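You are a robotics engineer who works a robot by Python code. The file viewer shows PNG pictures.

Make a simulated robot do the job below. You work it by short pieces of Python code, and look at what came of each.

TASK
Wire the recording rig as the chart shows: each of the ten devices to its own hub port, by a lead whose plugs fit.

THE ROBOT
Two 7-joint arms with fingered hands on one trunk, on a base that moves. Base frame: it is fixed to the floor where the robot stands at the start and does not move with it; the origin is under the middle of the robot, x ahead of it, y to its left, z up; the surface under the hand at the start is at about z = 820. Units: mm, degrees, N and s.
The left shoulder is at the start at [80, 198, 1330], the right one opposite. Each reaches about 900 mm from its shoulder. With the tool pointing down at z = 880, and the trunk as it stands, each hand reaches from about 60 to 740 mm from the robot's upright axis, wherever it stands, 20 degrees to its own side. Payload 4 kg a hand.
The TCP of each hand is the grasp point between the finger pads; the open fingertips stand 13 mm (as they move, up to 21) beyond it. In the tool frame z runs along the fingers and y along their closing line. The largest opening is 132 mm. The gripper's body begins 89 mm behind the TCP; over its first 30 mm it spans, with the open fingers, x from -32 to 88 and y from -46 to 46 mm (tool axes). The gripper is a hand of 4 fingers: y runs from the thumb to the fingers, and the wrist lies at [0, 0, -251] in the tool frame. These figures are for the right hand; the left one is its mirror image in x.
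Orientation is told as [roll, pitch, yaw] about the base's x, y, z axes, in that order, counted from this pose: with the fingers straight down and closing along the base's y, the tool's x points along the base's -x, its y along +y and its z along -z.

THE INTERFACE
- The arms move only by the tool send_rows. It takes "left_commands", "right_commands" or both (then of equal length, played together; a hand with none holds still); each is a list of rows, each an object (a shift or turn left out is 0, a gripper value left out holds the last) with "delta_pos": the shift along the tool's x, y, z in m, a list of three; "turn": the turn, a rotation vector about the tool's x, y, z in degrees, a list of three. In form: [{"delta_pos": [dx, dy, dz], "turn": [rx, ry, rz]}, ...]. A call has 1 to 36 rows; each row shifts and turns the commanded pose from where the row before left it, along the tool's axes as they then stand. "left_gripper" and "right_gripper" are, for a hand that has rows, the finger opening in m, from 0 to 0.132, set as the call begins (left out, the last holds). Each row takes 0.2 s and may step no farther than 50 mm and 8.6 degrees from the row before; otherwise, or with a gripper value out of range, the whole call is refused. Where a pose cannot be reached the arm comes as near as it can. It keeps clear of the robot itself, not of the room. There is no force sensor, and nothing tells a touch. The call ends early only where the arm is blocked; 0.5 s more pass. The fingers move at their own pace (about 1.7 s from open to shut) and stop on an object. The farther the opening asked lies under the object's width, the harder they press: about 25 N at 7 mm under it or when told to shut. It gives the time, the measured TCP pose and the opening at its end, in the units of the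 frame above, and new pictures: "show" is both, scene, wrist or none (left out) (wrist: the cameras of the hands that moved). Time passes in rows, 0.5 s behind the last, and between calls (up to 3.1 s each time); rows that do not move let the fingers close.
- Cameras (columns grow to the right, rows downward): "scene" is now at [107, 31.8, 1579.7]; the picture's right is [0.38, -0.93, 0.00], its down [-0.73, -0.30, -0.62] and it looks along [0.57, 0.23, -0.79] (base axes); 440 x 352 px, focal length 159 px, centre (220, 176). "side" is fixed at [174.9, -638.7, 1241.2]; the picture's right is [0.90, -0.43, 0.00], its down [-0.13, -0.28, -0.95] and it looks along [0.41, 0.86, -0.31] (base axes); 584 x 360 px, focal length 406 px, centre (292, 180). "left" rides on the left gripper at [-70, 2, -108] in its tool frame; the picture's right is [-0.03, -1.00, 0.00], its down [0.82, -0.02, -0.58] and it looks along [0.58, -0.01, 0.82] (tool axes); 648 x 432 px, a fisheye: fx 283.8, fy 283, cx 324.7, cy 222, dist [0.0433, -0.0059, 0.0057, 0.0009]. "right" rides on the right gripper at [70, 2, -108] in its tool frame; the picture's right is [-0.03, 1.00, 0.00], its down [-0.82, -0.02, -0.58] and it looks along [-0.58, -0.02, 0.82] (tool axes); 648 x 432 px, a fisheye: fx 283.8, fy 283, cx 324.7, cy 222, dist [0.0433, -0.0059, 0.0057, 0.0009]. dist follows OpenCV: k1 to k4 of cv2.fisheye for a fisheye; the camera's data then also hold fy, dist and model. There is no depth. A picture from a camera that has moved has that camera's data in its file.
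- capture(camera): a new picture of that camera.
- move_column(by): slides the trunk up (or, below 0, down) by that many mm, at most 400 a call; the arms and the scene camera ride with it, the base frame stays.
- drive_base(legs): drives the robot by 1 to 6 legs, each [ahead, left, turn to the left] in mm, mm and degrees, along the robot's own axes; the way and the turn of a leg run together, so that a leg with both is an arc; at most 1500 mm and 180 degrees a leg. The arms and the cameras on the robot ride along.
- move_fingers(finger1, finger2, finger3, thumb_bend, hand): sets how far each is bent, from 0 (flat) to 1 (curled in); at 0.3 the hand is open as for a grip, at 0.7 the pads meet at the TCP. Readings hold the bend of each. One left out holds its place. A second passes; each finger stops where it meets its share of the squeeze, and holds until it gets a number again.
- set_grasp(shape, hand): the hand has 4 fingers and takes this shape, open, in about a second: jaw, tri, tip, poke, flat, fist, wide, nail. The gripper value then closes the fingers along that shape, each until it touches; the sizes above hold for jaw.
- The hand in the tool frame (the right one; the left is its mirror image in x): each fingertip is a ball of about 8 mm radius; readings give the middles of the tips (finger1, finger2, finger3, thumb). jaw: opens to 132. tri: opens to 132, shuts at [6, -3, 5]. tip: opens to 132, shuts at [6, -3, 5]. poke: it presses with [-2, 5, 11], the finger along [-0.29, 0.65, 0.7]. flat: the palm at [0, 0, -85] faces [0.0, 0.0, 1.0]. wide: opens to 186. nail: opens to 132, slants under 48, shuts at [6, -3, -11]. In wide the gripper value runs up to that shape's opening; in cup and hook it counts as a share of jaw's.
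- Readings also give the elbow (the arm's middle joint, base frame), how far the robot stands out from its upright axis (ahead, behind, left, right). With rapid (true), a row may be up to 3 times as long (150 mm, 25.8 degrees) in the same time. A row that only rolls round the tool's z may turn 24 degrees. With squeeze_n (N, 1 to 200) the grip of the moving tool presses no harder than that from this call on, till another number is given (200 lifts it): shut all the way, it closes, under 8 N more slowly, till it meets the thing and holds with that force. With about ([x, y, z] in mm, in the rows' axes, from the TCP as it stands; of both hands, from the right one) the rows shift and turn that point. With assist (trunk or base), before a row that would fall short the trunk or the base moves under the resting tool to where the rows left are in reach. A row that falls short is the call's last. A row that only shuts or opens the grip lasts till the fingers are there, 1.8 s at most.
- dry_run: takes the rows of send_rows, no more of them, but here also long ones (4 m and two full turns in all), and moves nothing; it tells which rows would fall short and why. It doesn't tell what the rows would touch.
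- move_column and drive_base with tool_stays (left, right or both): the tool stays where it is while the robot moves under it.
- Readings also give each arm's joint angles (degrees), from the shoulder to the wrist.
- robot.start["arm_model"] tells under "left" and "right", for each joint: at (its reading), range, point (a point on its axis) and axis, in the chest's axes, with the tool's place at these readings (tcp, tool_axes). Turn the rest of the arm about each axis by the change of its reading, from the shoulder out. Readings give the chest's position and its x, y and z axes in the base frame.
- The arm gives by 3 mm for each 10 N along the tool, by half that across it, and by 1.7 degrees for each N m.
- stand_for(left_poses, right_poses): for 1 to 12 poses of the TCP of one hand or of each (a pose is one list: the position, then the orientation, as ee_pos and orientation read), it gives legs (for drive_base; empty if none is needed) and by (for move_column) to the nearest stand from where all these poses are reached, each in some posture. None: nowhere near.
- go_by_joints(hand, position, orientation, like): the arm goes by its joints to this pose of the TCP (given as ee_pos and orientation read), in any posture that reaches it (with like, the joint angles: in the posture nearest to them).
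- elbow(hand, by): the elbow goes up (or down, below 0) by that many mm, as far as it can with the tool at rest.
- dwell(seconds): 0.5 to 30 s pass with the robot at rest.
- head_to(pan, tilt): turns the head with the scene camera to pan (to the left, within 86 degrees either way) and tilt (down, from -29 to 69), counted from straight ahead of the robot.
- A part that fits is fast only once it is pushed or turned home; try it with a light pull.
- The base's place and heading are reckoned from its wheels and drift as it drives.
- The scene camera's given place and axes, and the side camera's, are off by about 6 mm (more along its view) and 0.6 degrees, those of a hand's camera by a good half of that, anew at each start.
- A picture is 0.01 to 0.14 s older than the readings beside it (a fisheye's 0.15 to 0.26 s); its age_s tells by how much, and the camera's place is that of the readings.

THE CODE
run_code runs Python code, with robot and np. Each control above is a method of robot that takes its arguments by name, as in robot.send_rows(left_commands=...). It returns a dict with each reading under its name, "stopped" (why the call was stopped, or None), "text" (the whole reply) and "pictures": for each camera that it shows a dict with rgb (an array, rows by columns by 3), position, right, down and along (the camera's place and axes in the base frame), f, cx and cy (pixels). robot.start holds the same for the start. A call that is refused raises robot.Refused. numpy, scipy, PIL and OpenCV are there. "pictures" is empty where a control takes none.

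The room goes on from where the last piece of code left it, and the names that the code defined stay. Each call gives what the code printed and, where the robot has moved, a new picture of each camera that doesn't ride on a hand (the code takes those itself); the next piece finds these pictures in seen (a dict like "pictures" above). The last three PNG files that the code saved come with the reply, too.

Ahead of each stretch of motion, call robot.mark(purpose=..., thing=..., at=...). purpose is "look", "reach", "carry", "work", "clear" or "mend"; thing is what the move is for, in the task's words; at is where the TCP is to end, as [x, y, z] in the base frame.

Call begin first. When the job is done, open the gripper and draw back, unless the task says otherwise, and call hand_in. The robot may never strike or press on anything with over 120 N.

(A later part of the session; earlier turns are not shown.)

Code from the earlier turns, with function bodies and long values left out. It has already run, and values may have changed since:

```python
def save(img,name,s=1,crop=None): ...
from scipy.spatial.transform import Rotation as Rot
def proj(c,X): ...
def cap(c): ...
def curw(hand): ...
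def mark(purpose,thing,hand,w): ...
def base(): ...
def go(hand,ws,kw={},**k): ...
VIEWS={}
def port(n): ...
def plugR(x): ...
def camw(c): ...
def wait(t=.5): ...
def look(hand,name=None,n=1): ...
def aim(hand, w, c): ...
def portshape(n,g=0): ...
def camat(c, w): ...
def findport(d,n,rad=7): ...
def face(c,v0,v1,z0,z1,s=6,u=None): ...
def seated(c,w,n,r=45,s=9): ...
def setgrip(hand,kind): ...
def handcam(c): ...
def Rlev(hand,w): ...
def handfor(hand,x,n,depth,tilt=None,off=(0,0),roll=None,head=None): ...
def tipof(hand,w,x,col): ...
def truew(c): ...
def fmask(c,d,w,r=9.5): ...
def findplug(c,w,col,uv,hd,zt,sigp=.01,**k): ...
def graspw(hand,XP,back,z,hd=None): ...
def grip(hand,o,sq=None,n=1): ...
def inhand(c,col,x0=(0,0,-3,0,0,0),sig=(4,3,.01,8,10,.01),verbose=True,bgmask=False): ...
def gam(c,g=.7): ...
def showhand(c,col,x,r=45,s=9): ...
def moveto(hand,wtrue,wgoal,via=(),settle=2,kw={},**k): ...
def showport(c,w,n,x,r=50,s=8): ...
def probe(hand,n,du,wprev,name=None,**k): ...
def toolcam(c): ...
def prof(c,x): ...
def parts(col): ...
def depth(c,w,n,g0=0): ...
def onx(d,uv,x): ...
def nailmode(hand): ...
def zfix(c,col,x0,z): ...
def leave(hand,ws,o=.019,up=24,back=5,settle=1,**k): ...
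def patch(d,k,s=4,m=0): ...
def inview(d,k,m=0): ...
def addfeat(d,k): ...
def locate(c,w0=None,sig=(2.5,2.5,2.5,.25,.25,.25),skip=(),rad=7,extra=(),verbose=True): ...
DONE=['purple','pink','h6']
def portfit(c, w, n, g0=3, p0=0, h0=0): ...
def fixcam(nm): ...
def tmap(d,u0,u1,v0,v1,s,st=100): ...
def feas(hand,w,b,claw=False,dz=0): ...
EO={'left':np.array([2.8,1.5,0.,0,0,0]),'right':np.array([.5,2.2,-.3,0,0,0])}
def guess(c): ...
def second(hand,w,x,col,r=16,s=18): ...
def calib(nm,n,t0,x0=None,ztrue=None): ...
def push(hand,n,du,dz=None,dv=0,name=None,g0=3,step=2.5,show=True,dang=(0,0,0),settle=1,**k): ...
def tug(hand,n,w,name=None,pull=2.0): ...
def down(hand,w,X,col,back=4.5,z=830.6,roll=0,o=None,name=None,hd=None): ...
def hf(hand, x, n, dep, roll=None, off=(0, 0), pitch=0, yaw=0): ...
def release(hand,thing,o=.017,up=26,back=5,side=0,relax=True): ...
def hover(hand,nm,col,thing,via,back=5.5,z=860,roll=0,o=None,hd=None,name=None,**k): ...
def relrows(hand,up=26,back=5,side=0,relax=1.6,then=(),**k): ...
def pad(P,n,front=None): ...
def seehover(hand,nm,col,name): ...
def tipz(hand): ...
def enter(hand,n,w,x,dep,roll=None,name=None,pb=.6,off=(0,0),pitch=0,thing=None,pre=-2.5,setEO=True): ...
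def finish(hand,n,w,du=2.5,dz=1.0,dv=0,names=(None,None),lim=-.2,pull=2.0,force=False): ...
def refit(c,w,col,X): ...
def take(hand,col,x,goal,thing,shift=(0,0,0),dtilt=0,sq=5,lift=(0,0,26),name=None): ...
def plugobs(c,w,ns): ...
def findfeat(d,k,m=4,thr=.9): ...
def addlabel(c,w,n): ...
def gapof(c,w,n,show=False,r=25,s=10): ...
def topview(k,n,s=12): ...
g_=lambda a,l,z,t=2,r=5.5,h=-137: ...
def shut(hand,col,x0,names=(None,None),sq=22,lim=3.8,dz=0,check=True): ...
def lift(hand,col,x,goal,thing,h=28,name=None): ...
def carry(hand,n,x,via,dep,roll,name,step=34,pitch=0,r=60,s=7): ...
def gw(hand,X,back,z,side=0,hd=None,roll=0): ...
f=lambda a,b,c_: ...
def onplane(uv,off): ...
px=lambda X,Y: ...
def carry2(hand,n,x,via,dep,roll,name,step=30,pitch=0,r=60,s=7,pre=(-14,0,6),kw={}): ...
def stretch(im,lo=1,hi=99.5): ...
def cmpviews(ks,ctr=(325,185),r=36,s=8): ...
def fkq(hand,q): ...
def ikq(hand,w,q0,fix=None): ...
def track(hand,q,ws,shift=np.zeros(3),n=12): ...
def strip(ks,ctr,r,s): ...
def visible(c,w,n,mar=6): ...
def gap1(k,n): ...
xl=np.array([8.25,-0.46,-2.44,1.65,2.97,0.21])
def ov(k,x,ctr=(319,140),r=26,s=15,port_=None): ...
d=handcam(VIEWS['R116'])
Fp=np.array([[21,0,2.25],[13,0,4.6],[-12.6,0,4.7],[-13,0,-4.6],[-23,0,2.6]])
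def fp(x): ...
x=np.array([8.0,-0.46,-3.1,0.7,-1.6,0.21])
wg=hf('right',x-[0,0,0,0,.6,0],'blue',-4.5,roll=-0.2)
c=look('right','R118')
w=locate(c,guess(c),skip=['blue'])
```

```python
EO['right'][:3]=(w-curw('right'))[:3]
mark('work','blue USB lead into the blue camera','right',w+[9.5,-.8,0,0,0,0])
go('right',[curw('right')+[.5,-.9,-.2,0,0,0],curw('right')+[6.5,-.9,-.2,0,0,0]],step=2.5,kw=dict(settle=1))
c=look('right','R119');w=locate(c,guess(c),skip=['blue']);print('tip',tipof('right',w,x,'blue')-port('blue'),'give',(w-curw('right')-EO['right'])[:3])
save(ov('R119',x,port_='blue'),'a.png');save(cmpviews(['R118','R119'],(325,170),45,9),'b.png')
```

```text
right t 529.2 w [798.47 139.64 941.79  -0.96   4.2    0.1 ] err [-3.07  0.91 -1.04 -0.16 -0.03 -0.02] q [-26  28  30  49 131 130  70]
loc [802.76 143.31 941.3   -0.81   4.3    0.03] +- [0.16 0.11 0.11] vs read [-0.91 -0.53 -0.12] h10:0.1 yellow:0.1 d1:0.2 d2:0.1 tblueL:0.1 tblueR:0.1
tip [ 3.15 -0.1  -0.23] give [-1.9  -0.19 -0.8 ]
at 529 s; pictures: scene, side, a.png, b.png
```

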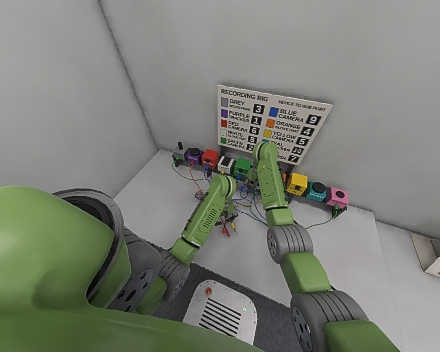

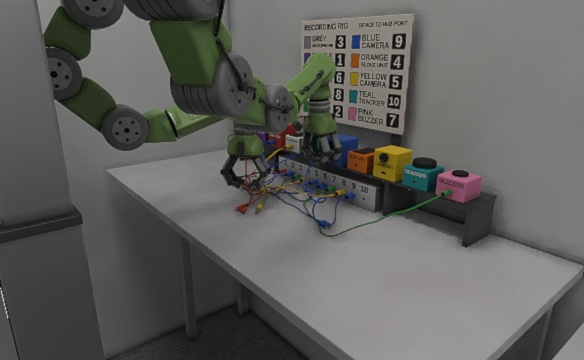

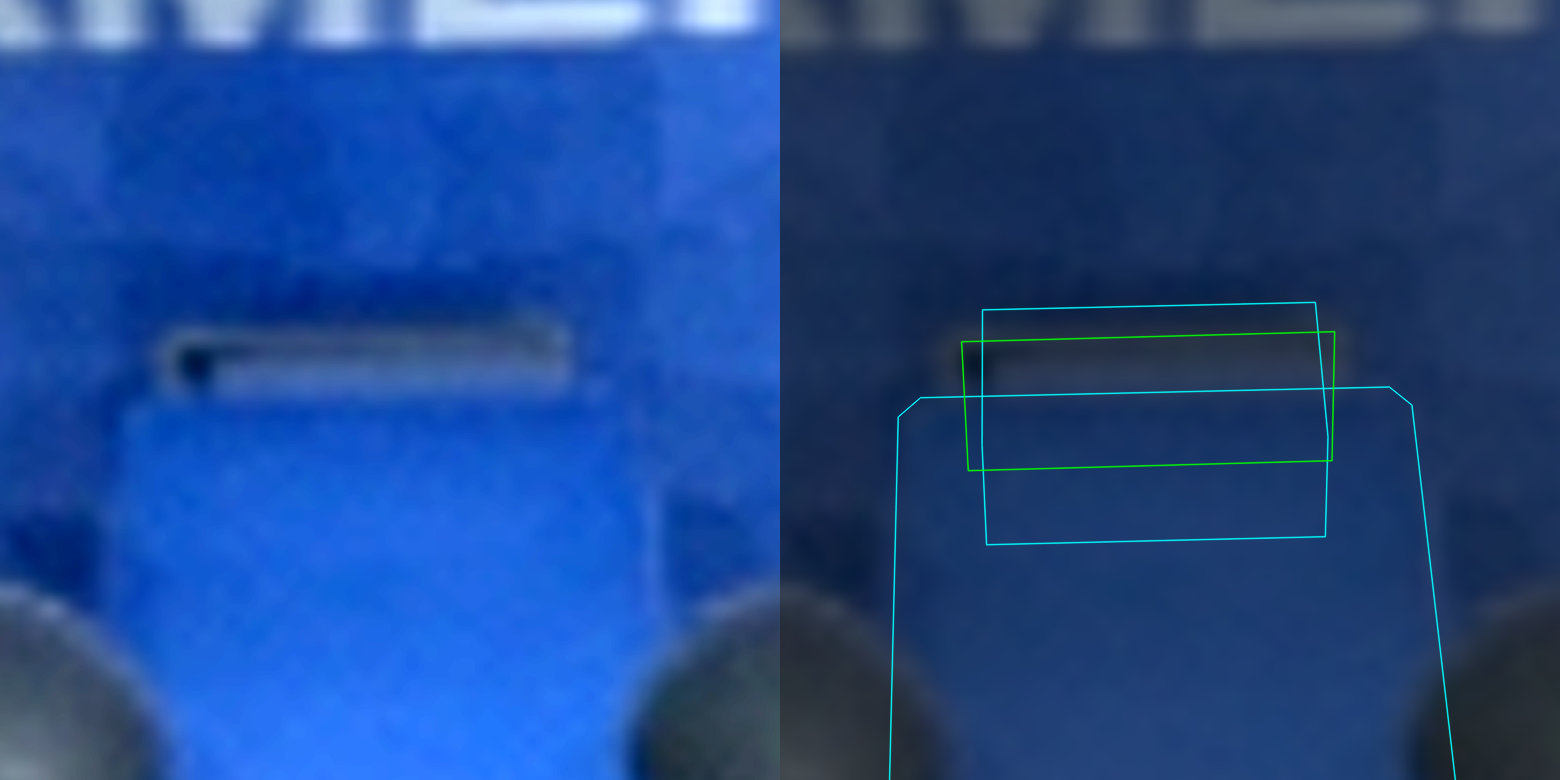

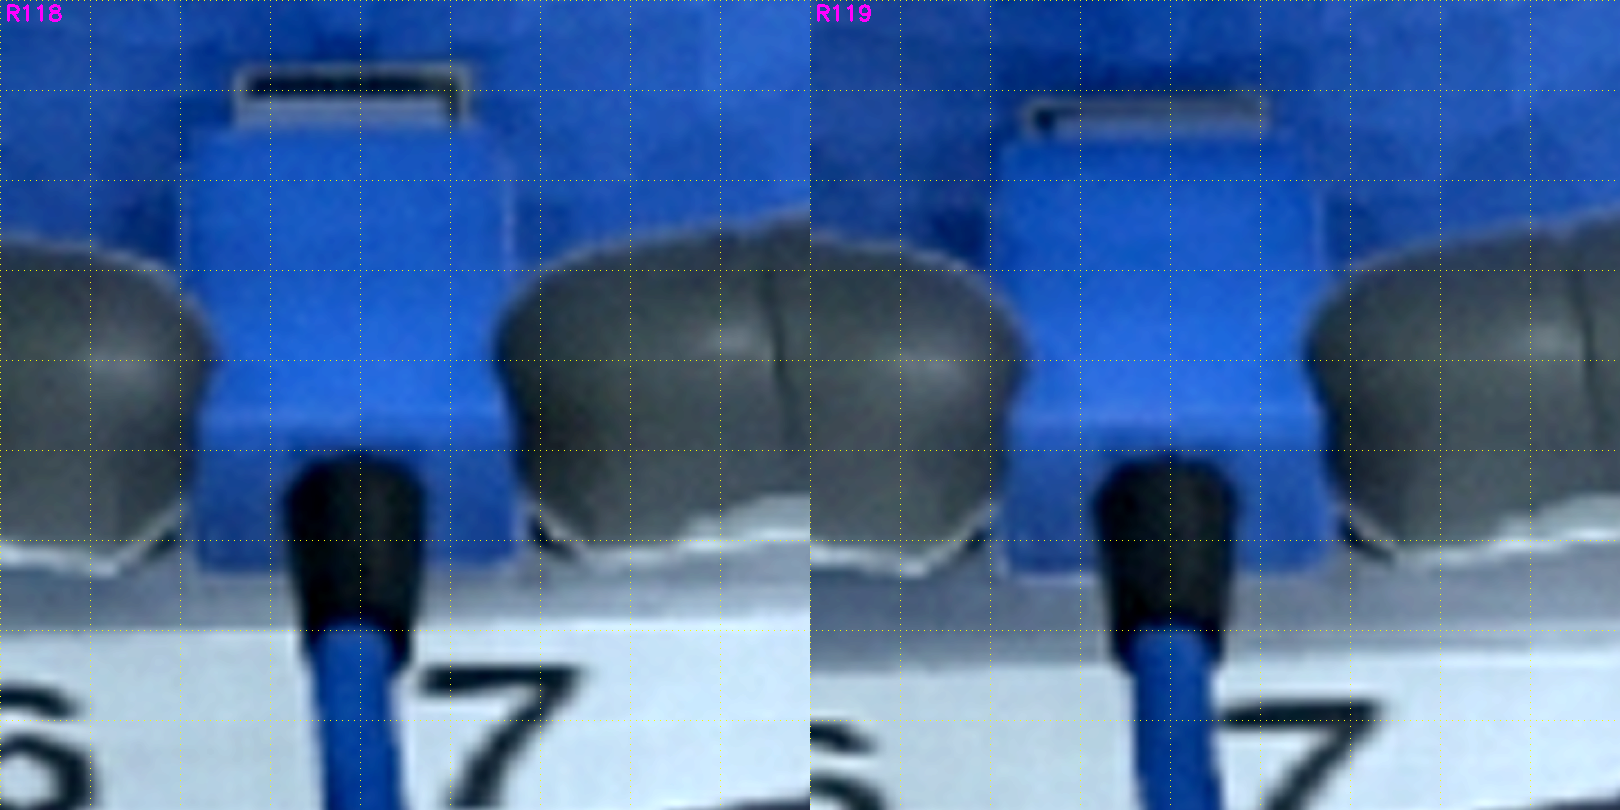

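```python
def pushb(du,dz,dv,name,prev,settle=1):
    go('right',[curw('right')+[du,dv,dz,0,0,0]],step=2.5,kw=dict(settle=settle))
    c=look('right',name);w=locate(c,guess(c),skip=['blue']);print('tip',tipof('right',w,x,'blue')-port('blue'),'give',(w-curw('right')-EO['right'])[:3])
    save(ov(name,x,port_='blue'),'a.png');save(cmpviews([prev,name],(325,170),45,9),'b.png');return c,w
c,w=pushb(5,1.2,.3,'R120','R119')
```

```text
right t 530.3 w [802.39 139.05 942.45  -0.76   4.4    0.1 ] err [-4.15  0.02 -1.58  0.04  0.17 -0.02] q [-26  29  30  48 132 129  70]
loc [805.19 143.5  941.98  -0.78   4.36   0.05] +- [0.16 0.11 0.11] vs read [-2.71 -0.66 -0.55] h10:0.1 yellow:0.1 tblueL:0.1 tblueR:0.1 d1:0.1 d2:0.2
tip [5.59 0.12 0.48] give [-4.47 -0.3  -1.32]
at 530 s; pictures: scene, side, a.png, b.png
```

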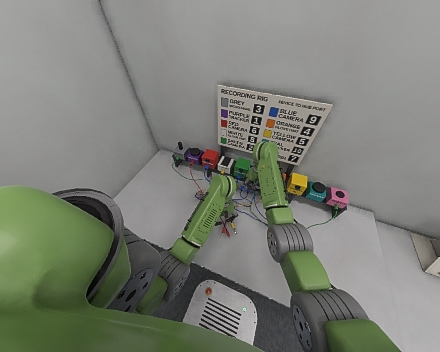

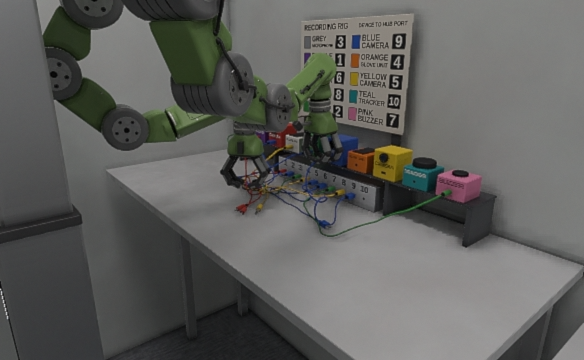

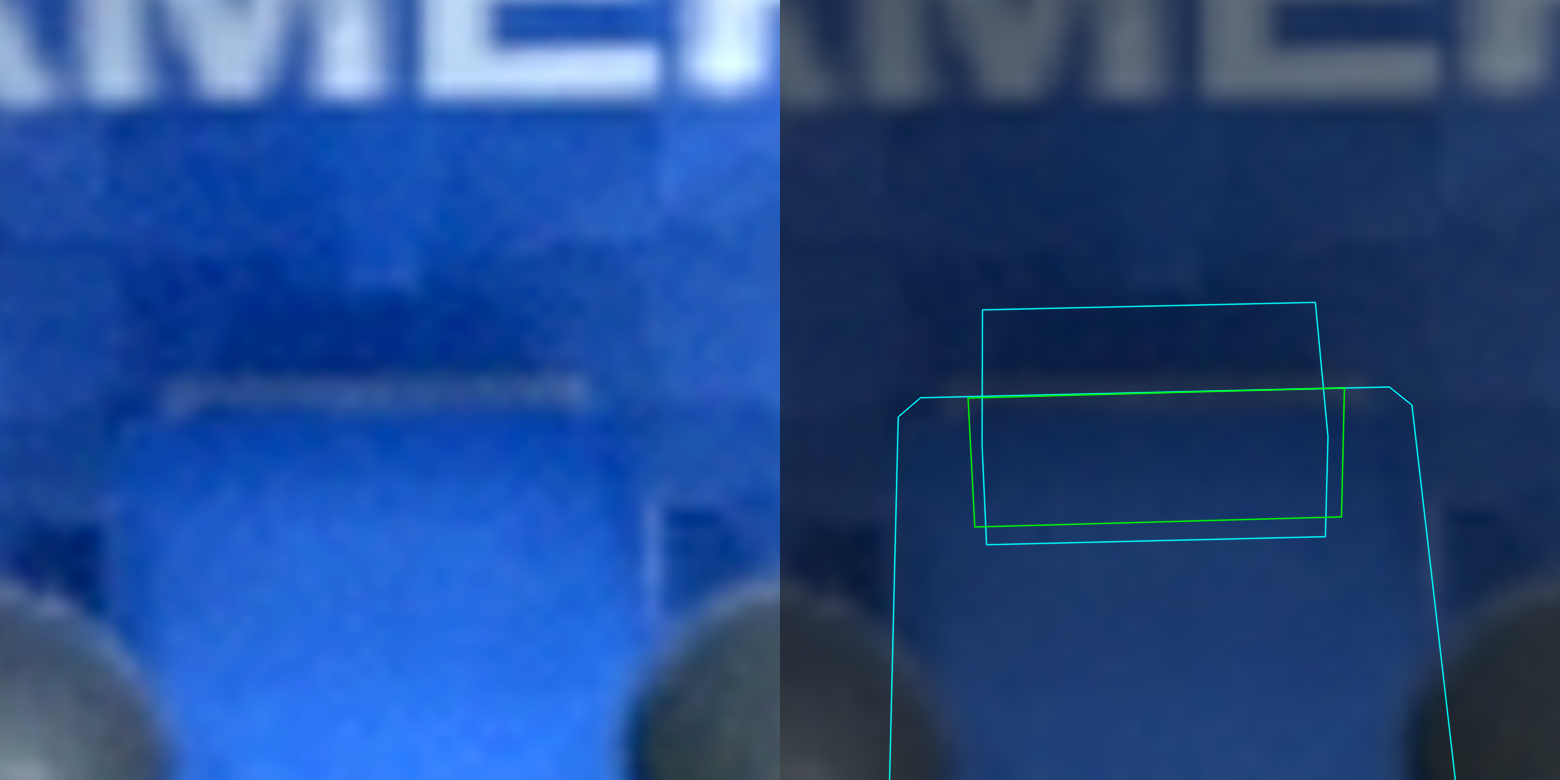

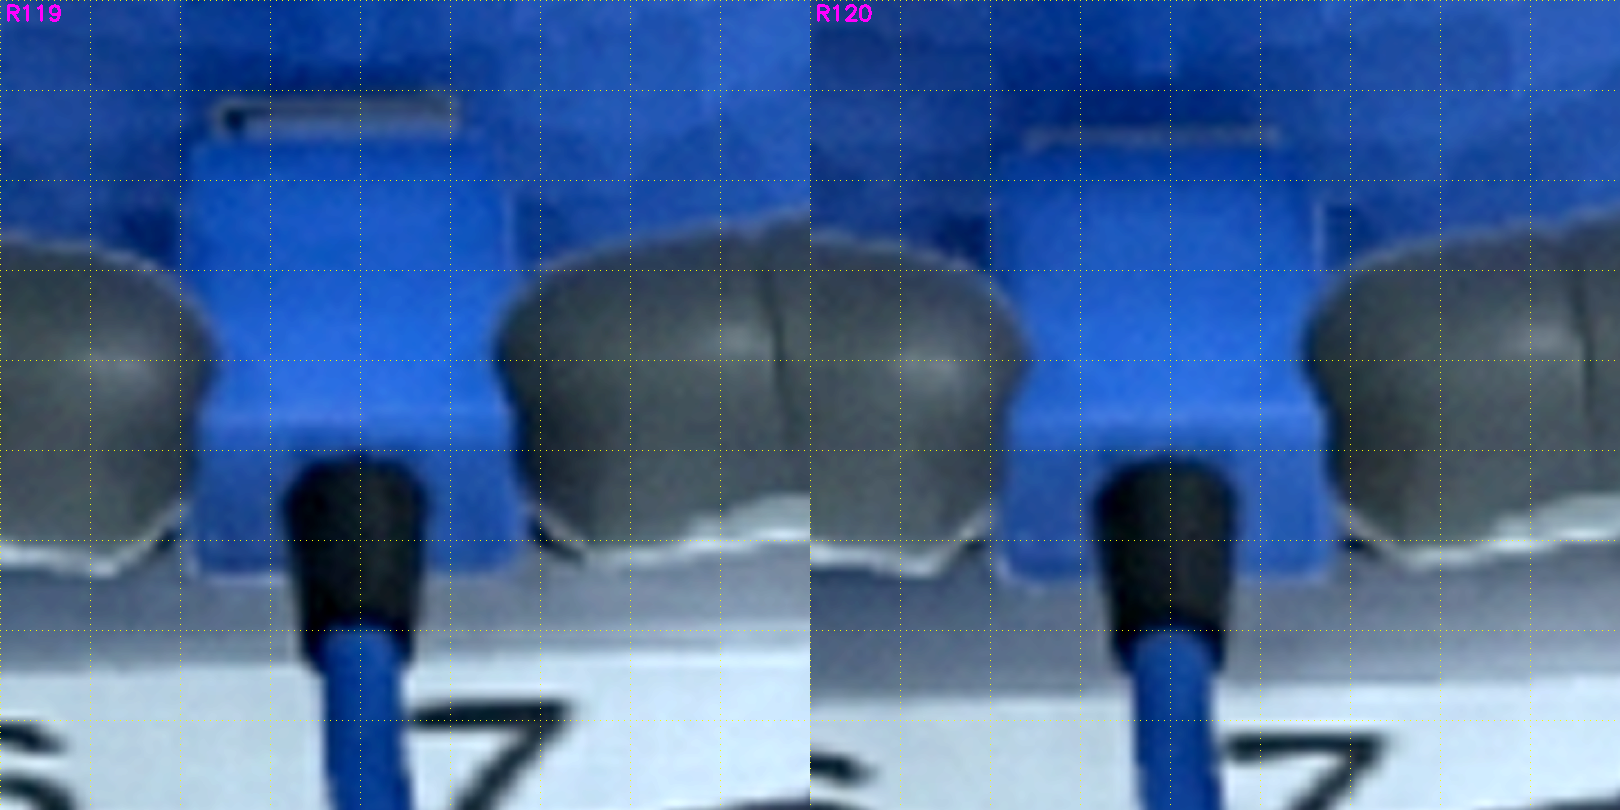

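```python
c,w=pushb(4.5,.5,0.1,'R121','R120')
```

```text
right t 531.2 w [808.22 140.78 941.09  -0.96   4.2    0.1 ] err [-2.82  1.64 -3.44 -0.16 -0.03 -0.02] q [-25  30  28  47 132 128  70]
loc [809.98 143.71 941.63  -0.85   4.21   0.09] +- [0.15 0.1  0.11] vs read [-2.52 -1.04 -0.33] h10:0.1 yellow:0.1 d2:0.1 tblueL:0.1 tblueR:0.1 d1:0.2
tip [10.36  0.28  0.05] give [-4.18 -0.19 -2.17]
at 531 s; pictures: scene, side, a.png, b.png
```

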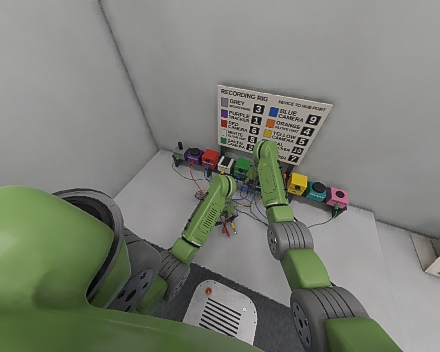

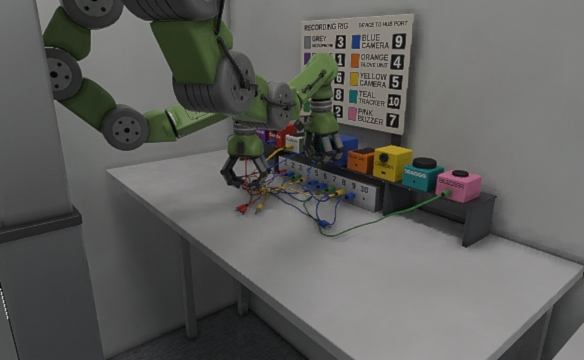

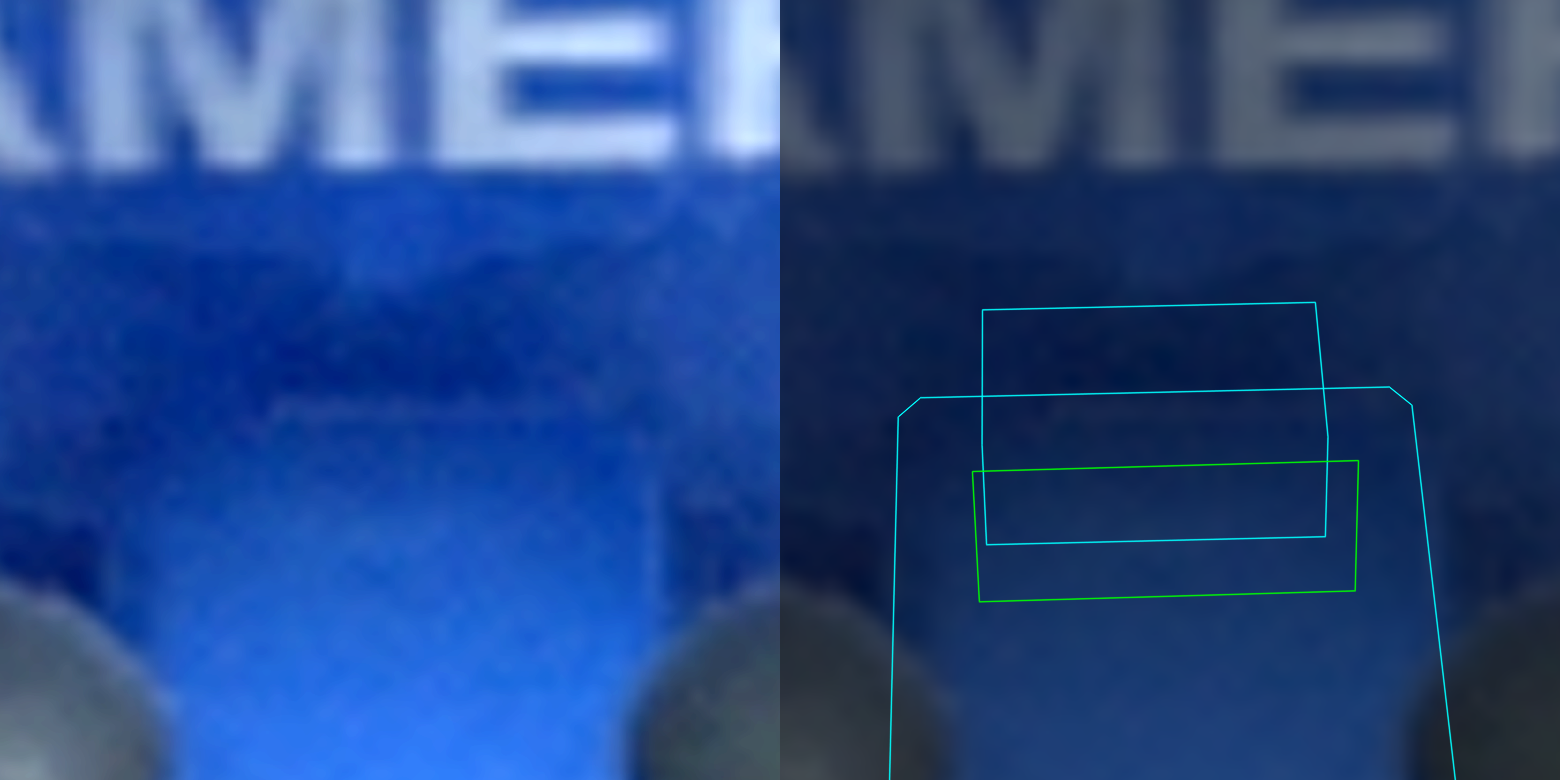

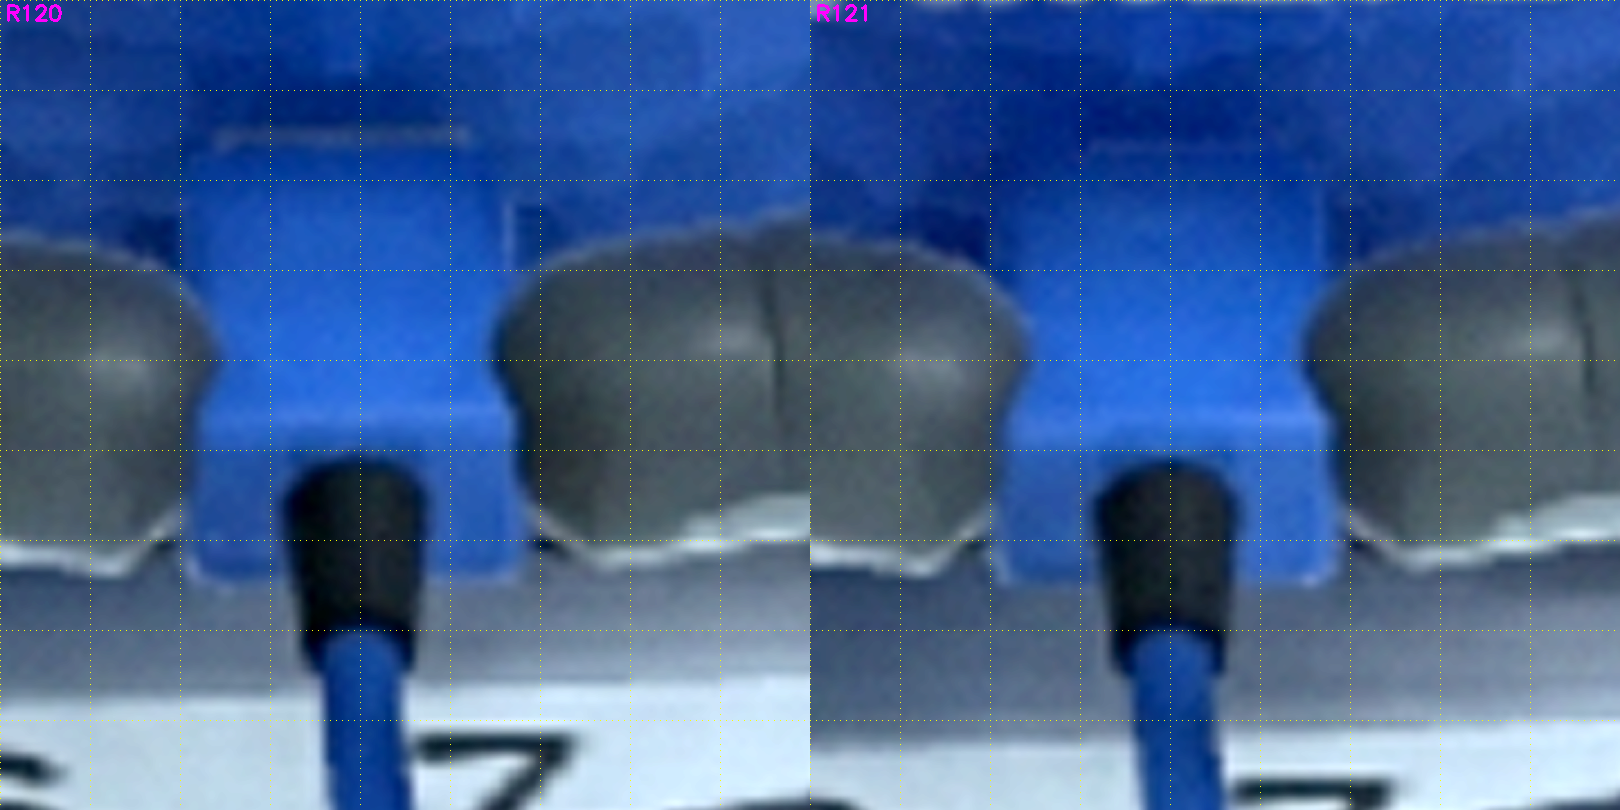

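```python
w_=w.copy();c,w=pushb(2.5,.8,0,'R122','R121',settle=0);print('advanced',(w-w_)[:3].round(2))
if w[0]-w_[0]<1.2:
    e_=w-curw('right')-EO['right'];w1=w.copy()
    go('right',[curw('right')+[e_[0]-2.8,0,e_[2]-1,0,0,0]],step=6,kw=dict(settle=0))
    c=look('right','R123');w=locate(c,guess(c),skip=['blue']);print('tug: hand moved',(w-w1)[:3].round(2),'give',(w-curw('right')-EO['right'])[:3].round(1),'tip',tipof('right',w,x,'blue')-port('blue'))
    save(cmpviews(['R121','R122','R123'],(322,170),40,7),'b.png');save(ov('R123',x,port_='blue'),'a.png')
```

```text
right t 532.0 w [808.29 140.59 941.46  -0.86   4.1    0.1 ] err [-5.25  1.45 -3.87 -0.06 -0.13 -0.02] q [-25  31  28  47 132 128  70]
loc [810.14 143.48 941.76  -0.79   4.12   0.12] +- [0.15 0.1  0.11] vs read [-3.63 -1.19 -0.74] h10:0.2 yellow:0.1 tblueL:0.1 tblueR:0.1 d1:0.2 d2:0.1
tip [10.52  0.09  0.14] give [-6.52 -0.41 -2.84]
advanced [ 0.16 -0.22  0.13]
right t 532.9 w [805.86 139.94 941.31  -0.86   4.6    0.  ] err [ 1.64  0.8  -0.18 -0.07  0.37 -0.12] q [-26  29  30  48 132 129  70]
loc [809.16 143.73 941.    -0.77   4.56   0.03] +- [0.16 0.1  0.11] vs read [ 0.85 -0.66  0.35] h10:0.2 yellow:0.1 d1:0.2 d2:0.1 tblueL:0.1 tblueR:0.1
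tug: hand moved [-0.98  0.25 -0.75] give [ 1.8 -0.2  0.2] tip [ 9.56  0.35 -0.39]
at 533 s; pictures: scene, side, b.png, a.png
```

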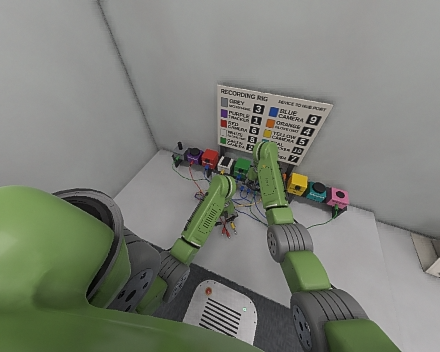

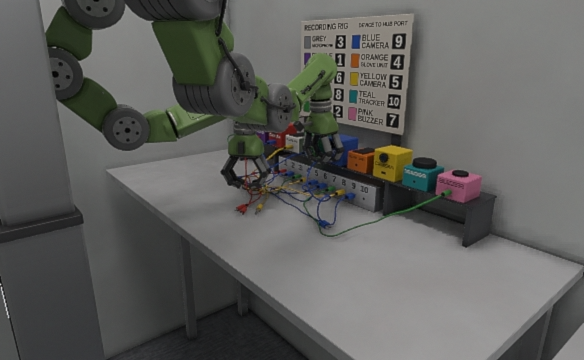

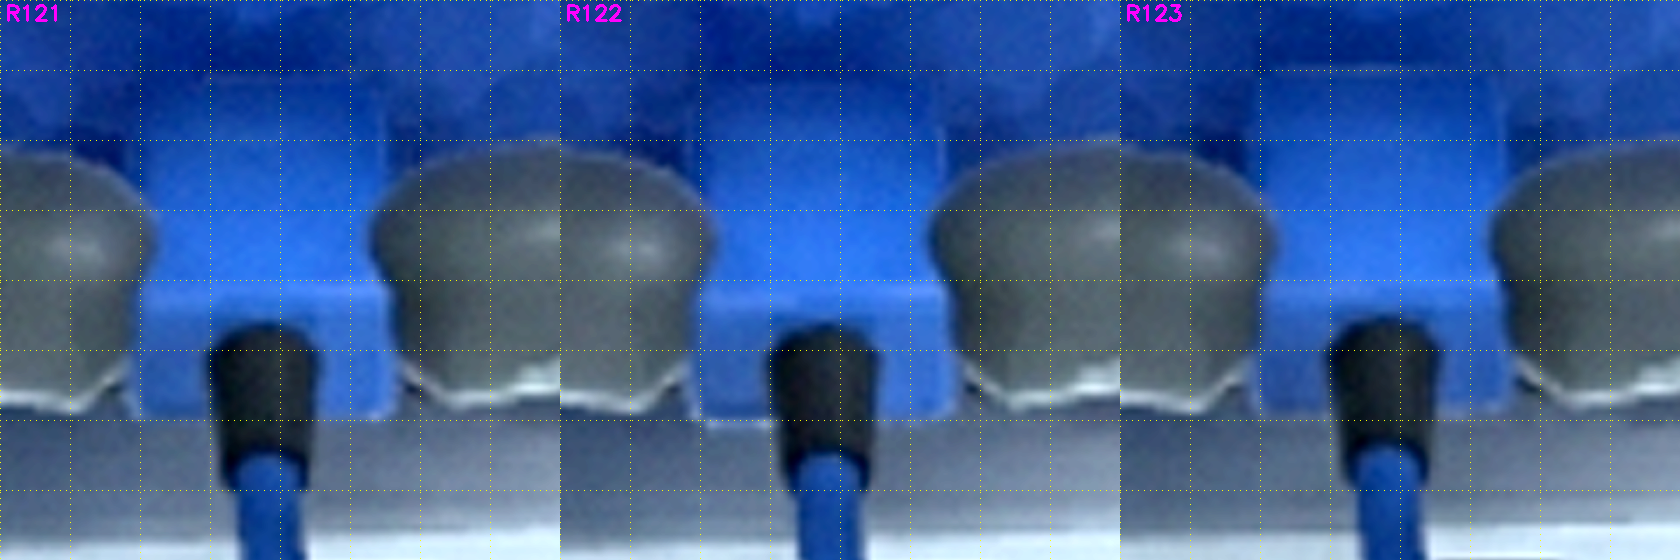

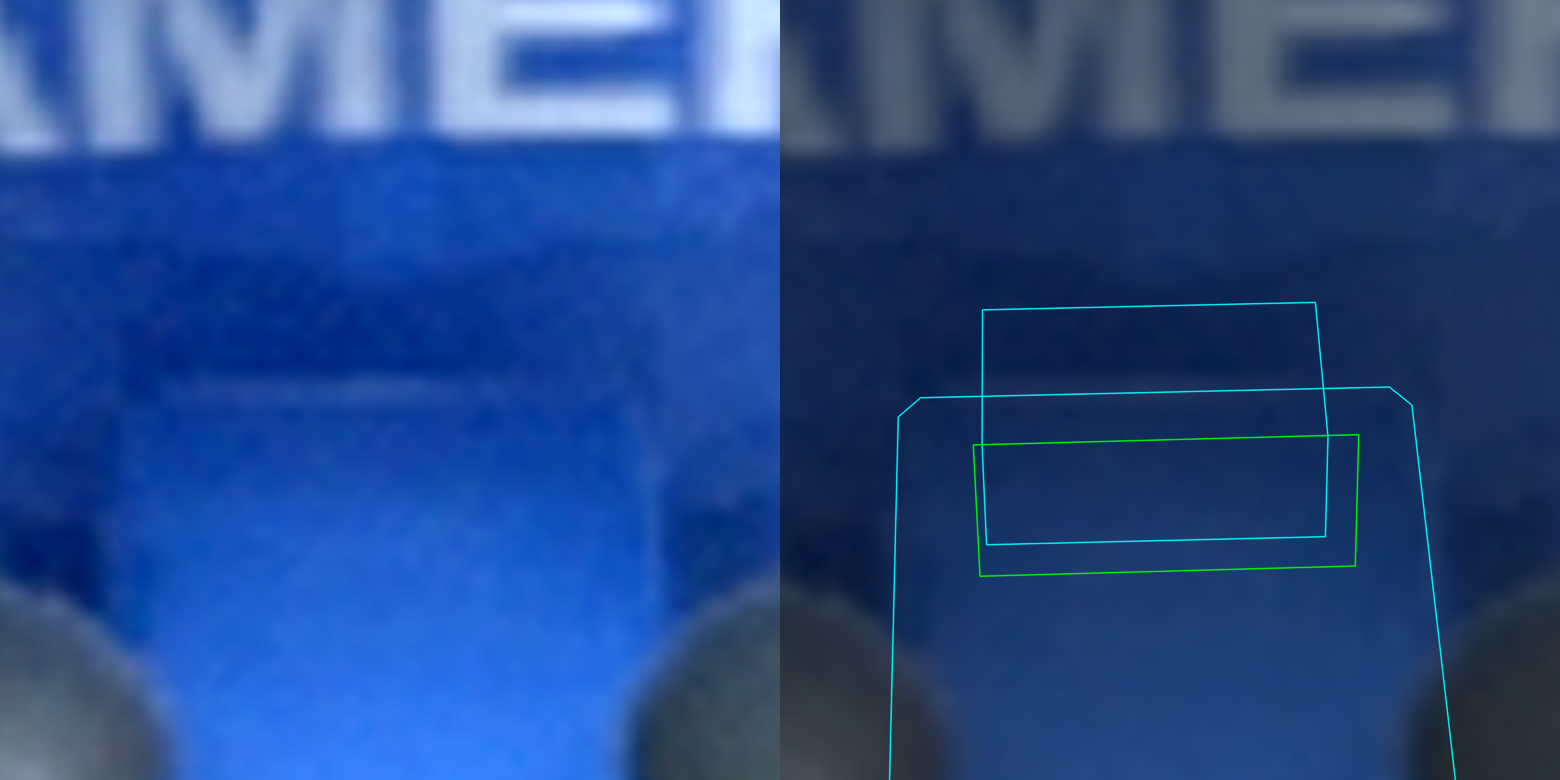

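```python
DONE.add('blue') if isinstance(DONE,set) else DONE.append('blue')
cl=look('left','L177');wl_=guess(cl);print(wl_, base())
save(gam(cl)['rgb'],'a.png',2)
d=camat(cl,wl_);save(tmap(d,480,830,60,520,3,50),'b.png')
s_=fixcam('side');save(gam(s_)['rgb'],'c.png',5,(190,130,400,260))
```

```text
[ 583.62  226.2   884.38 -140.07    2.94    0.09] (array([192.66,  99.25]), np.float64(0.5367899792326138))
at 533 s; pictures: a.png, b.png, c.png
```

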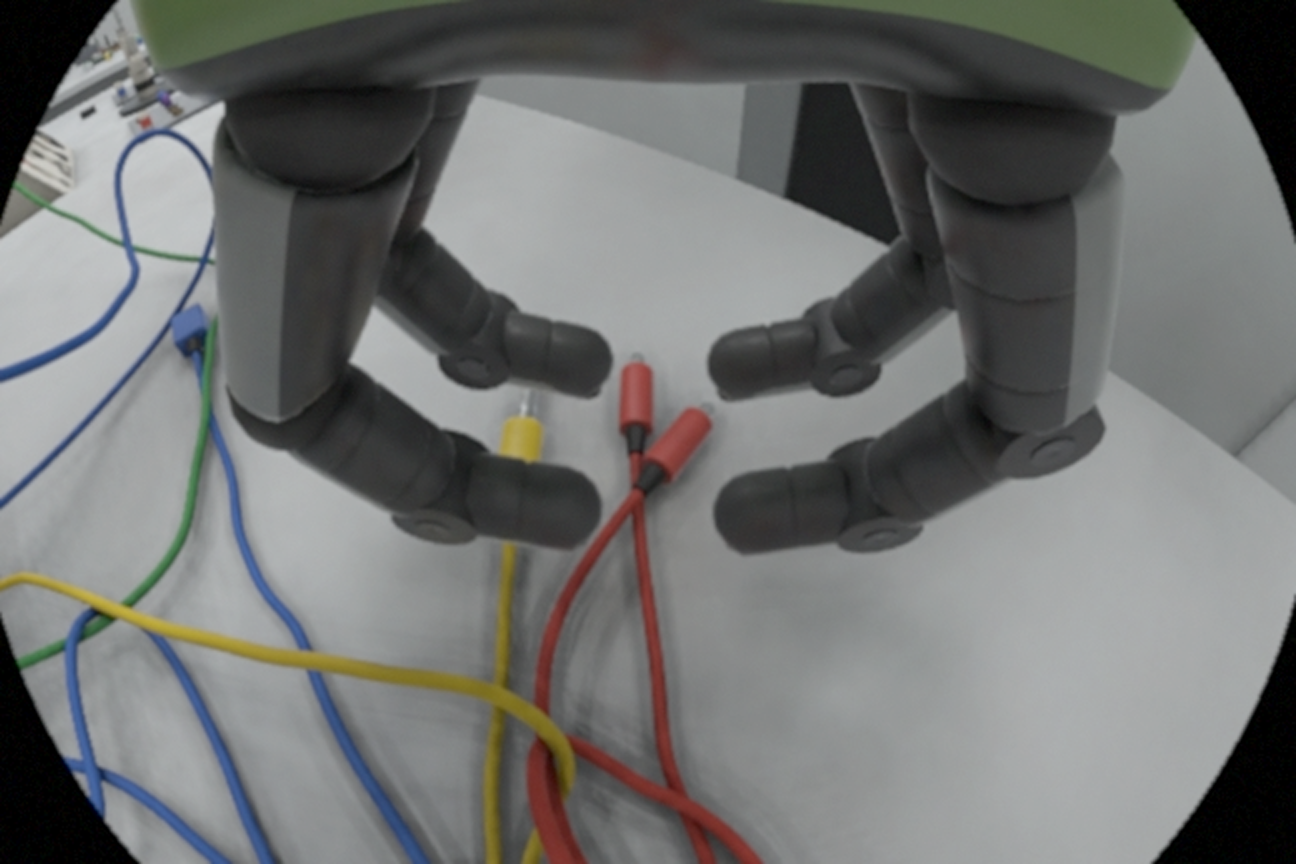

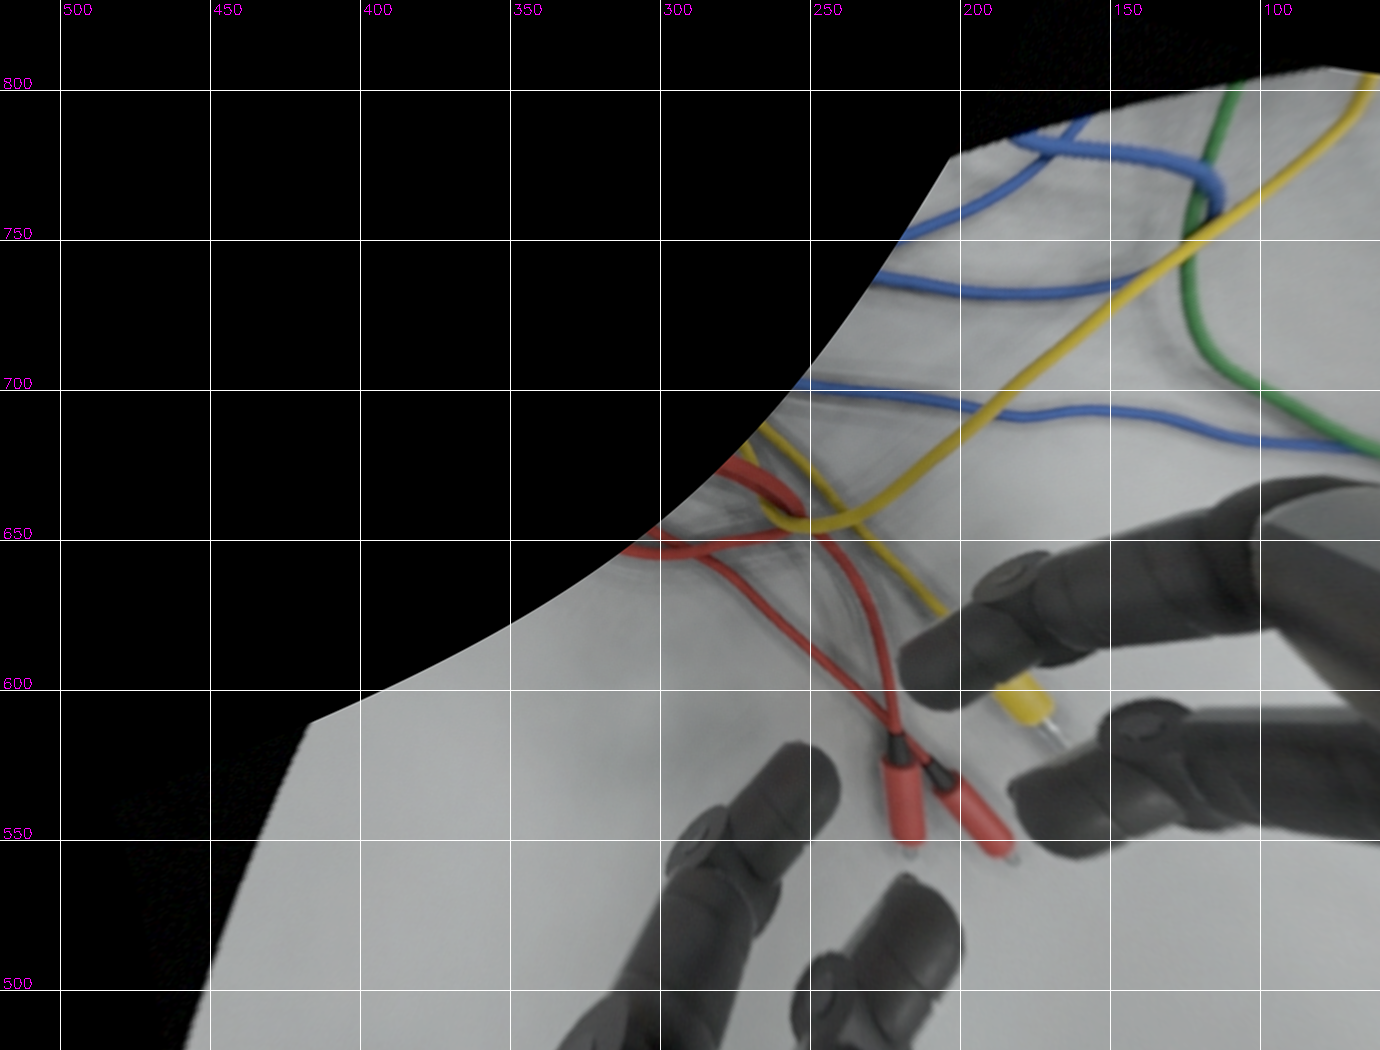

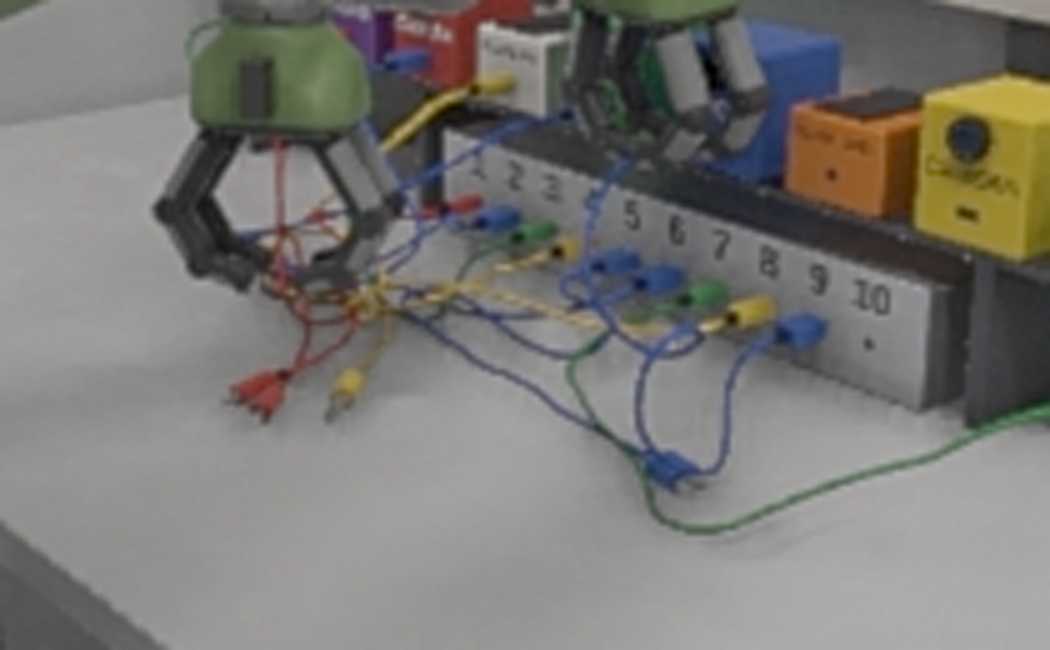

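```python
for k in list(VIEWS)[-32:]:
    v=VIEWS[k];print(k,round(v['t']),np.round(v['w']) if 'w' in v else np.round(camw(v)))
c=VIEWS['R123'];save(stretch(gam(c)['rgb'][200:432,0:260]),'a.png',5)
save(gam(cap('scene'))['rgb'],'b.png',8,(160,130,300,250))
```

```text
R93 476 [ 533. -301.  884.  154.   15.    0.]
R94 477 [ 536. -303.  845.  154.   15.    3.]
R95 479 [ 535. -304.  845.  154.   15.    3.]
R96 480 [ 536. -303.  875.  154.   15.    3.]
R97 486 [792.  64. 853.  -2.  20.  -4.]
R98 487 [795.  57. 854.  -3.  15.  -4.]
R99 488 [801.  59. 852.  -3.  15.  -4.]
R100 489 [805.  60. 852.  -3.  15.  -4.]
R101 490 [807.  60. 855.  -3.  15.  -5.]
R102 491 [808.  61. 854.  -3.  15.  -5.]
R103 494 [789.  60. 850.  -0.  15.  -0.]
R104 496 [791.  55. 848.  -0.  15.  -0.]
R105 498 [795.  60. 846.  -0.  15.  -0.]
R106 503 [792.  59. 848.  -0.  15.  -0.]
R107 504 [792.  58. 851.  -0.  15.  -0.]
R108 506 [799.  60. 848.  -0.  15.  -0.]
R109 506 [798.  60. 848.  -0.  15.  -0.]
R110 507 [797.  60. 847.  -0.  15.  -0.]
R111 510 [781.  59. 894.  -0.  15.  -0.]
R112 515 [ 505. -325.  861. -133.    2.   -0.]
R113 516 [ 504. -332.  829. -139.    2.    0.]
R114 518 [ 504. -329.  829. -139.    2.    0.]
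R115 519 [ 505. -329.  859. -139.    2.    0.]
R116 526 [790. 147. 942.  -2.  -1.  -0.]
R117 527 [796. 141. 942.  -1.   4.  -1.]
R118 528 [798. 144. 942.  -1.   4.   0.]
R119 529 [803. 143. 941.  -1.   4.   0.]
R120 530 [805. 144. 942.  -1.   4.   0.]
R121 531 [810. 144. 942.  -1.   4.   0.]
R122 532 [810. 143. 942.  -1.   4.   0.]
R123 533 [809. 144. 941.  -1.   5.   0.]
L177 533 [ 581.  223.  884. -140.    3.    0.]
at 533 s; pictures: a.png, b.png
```

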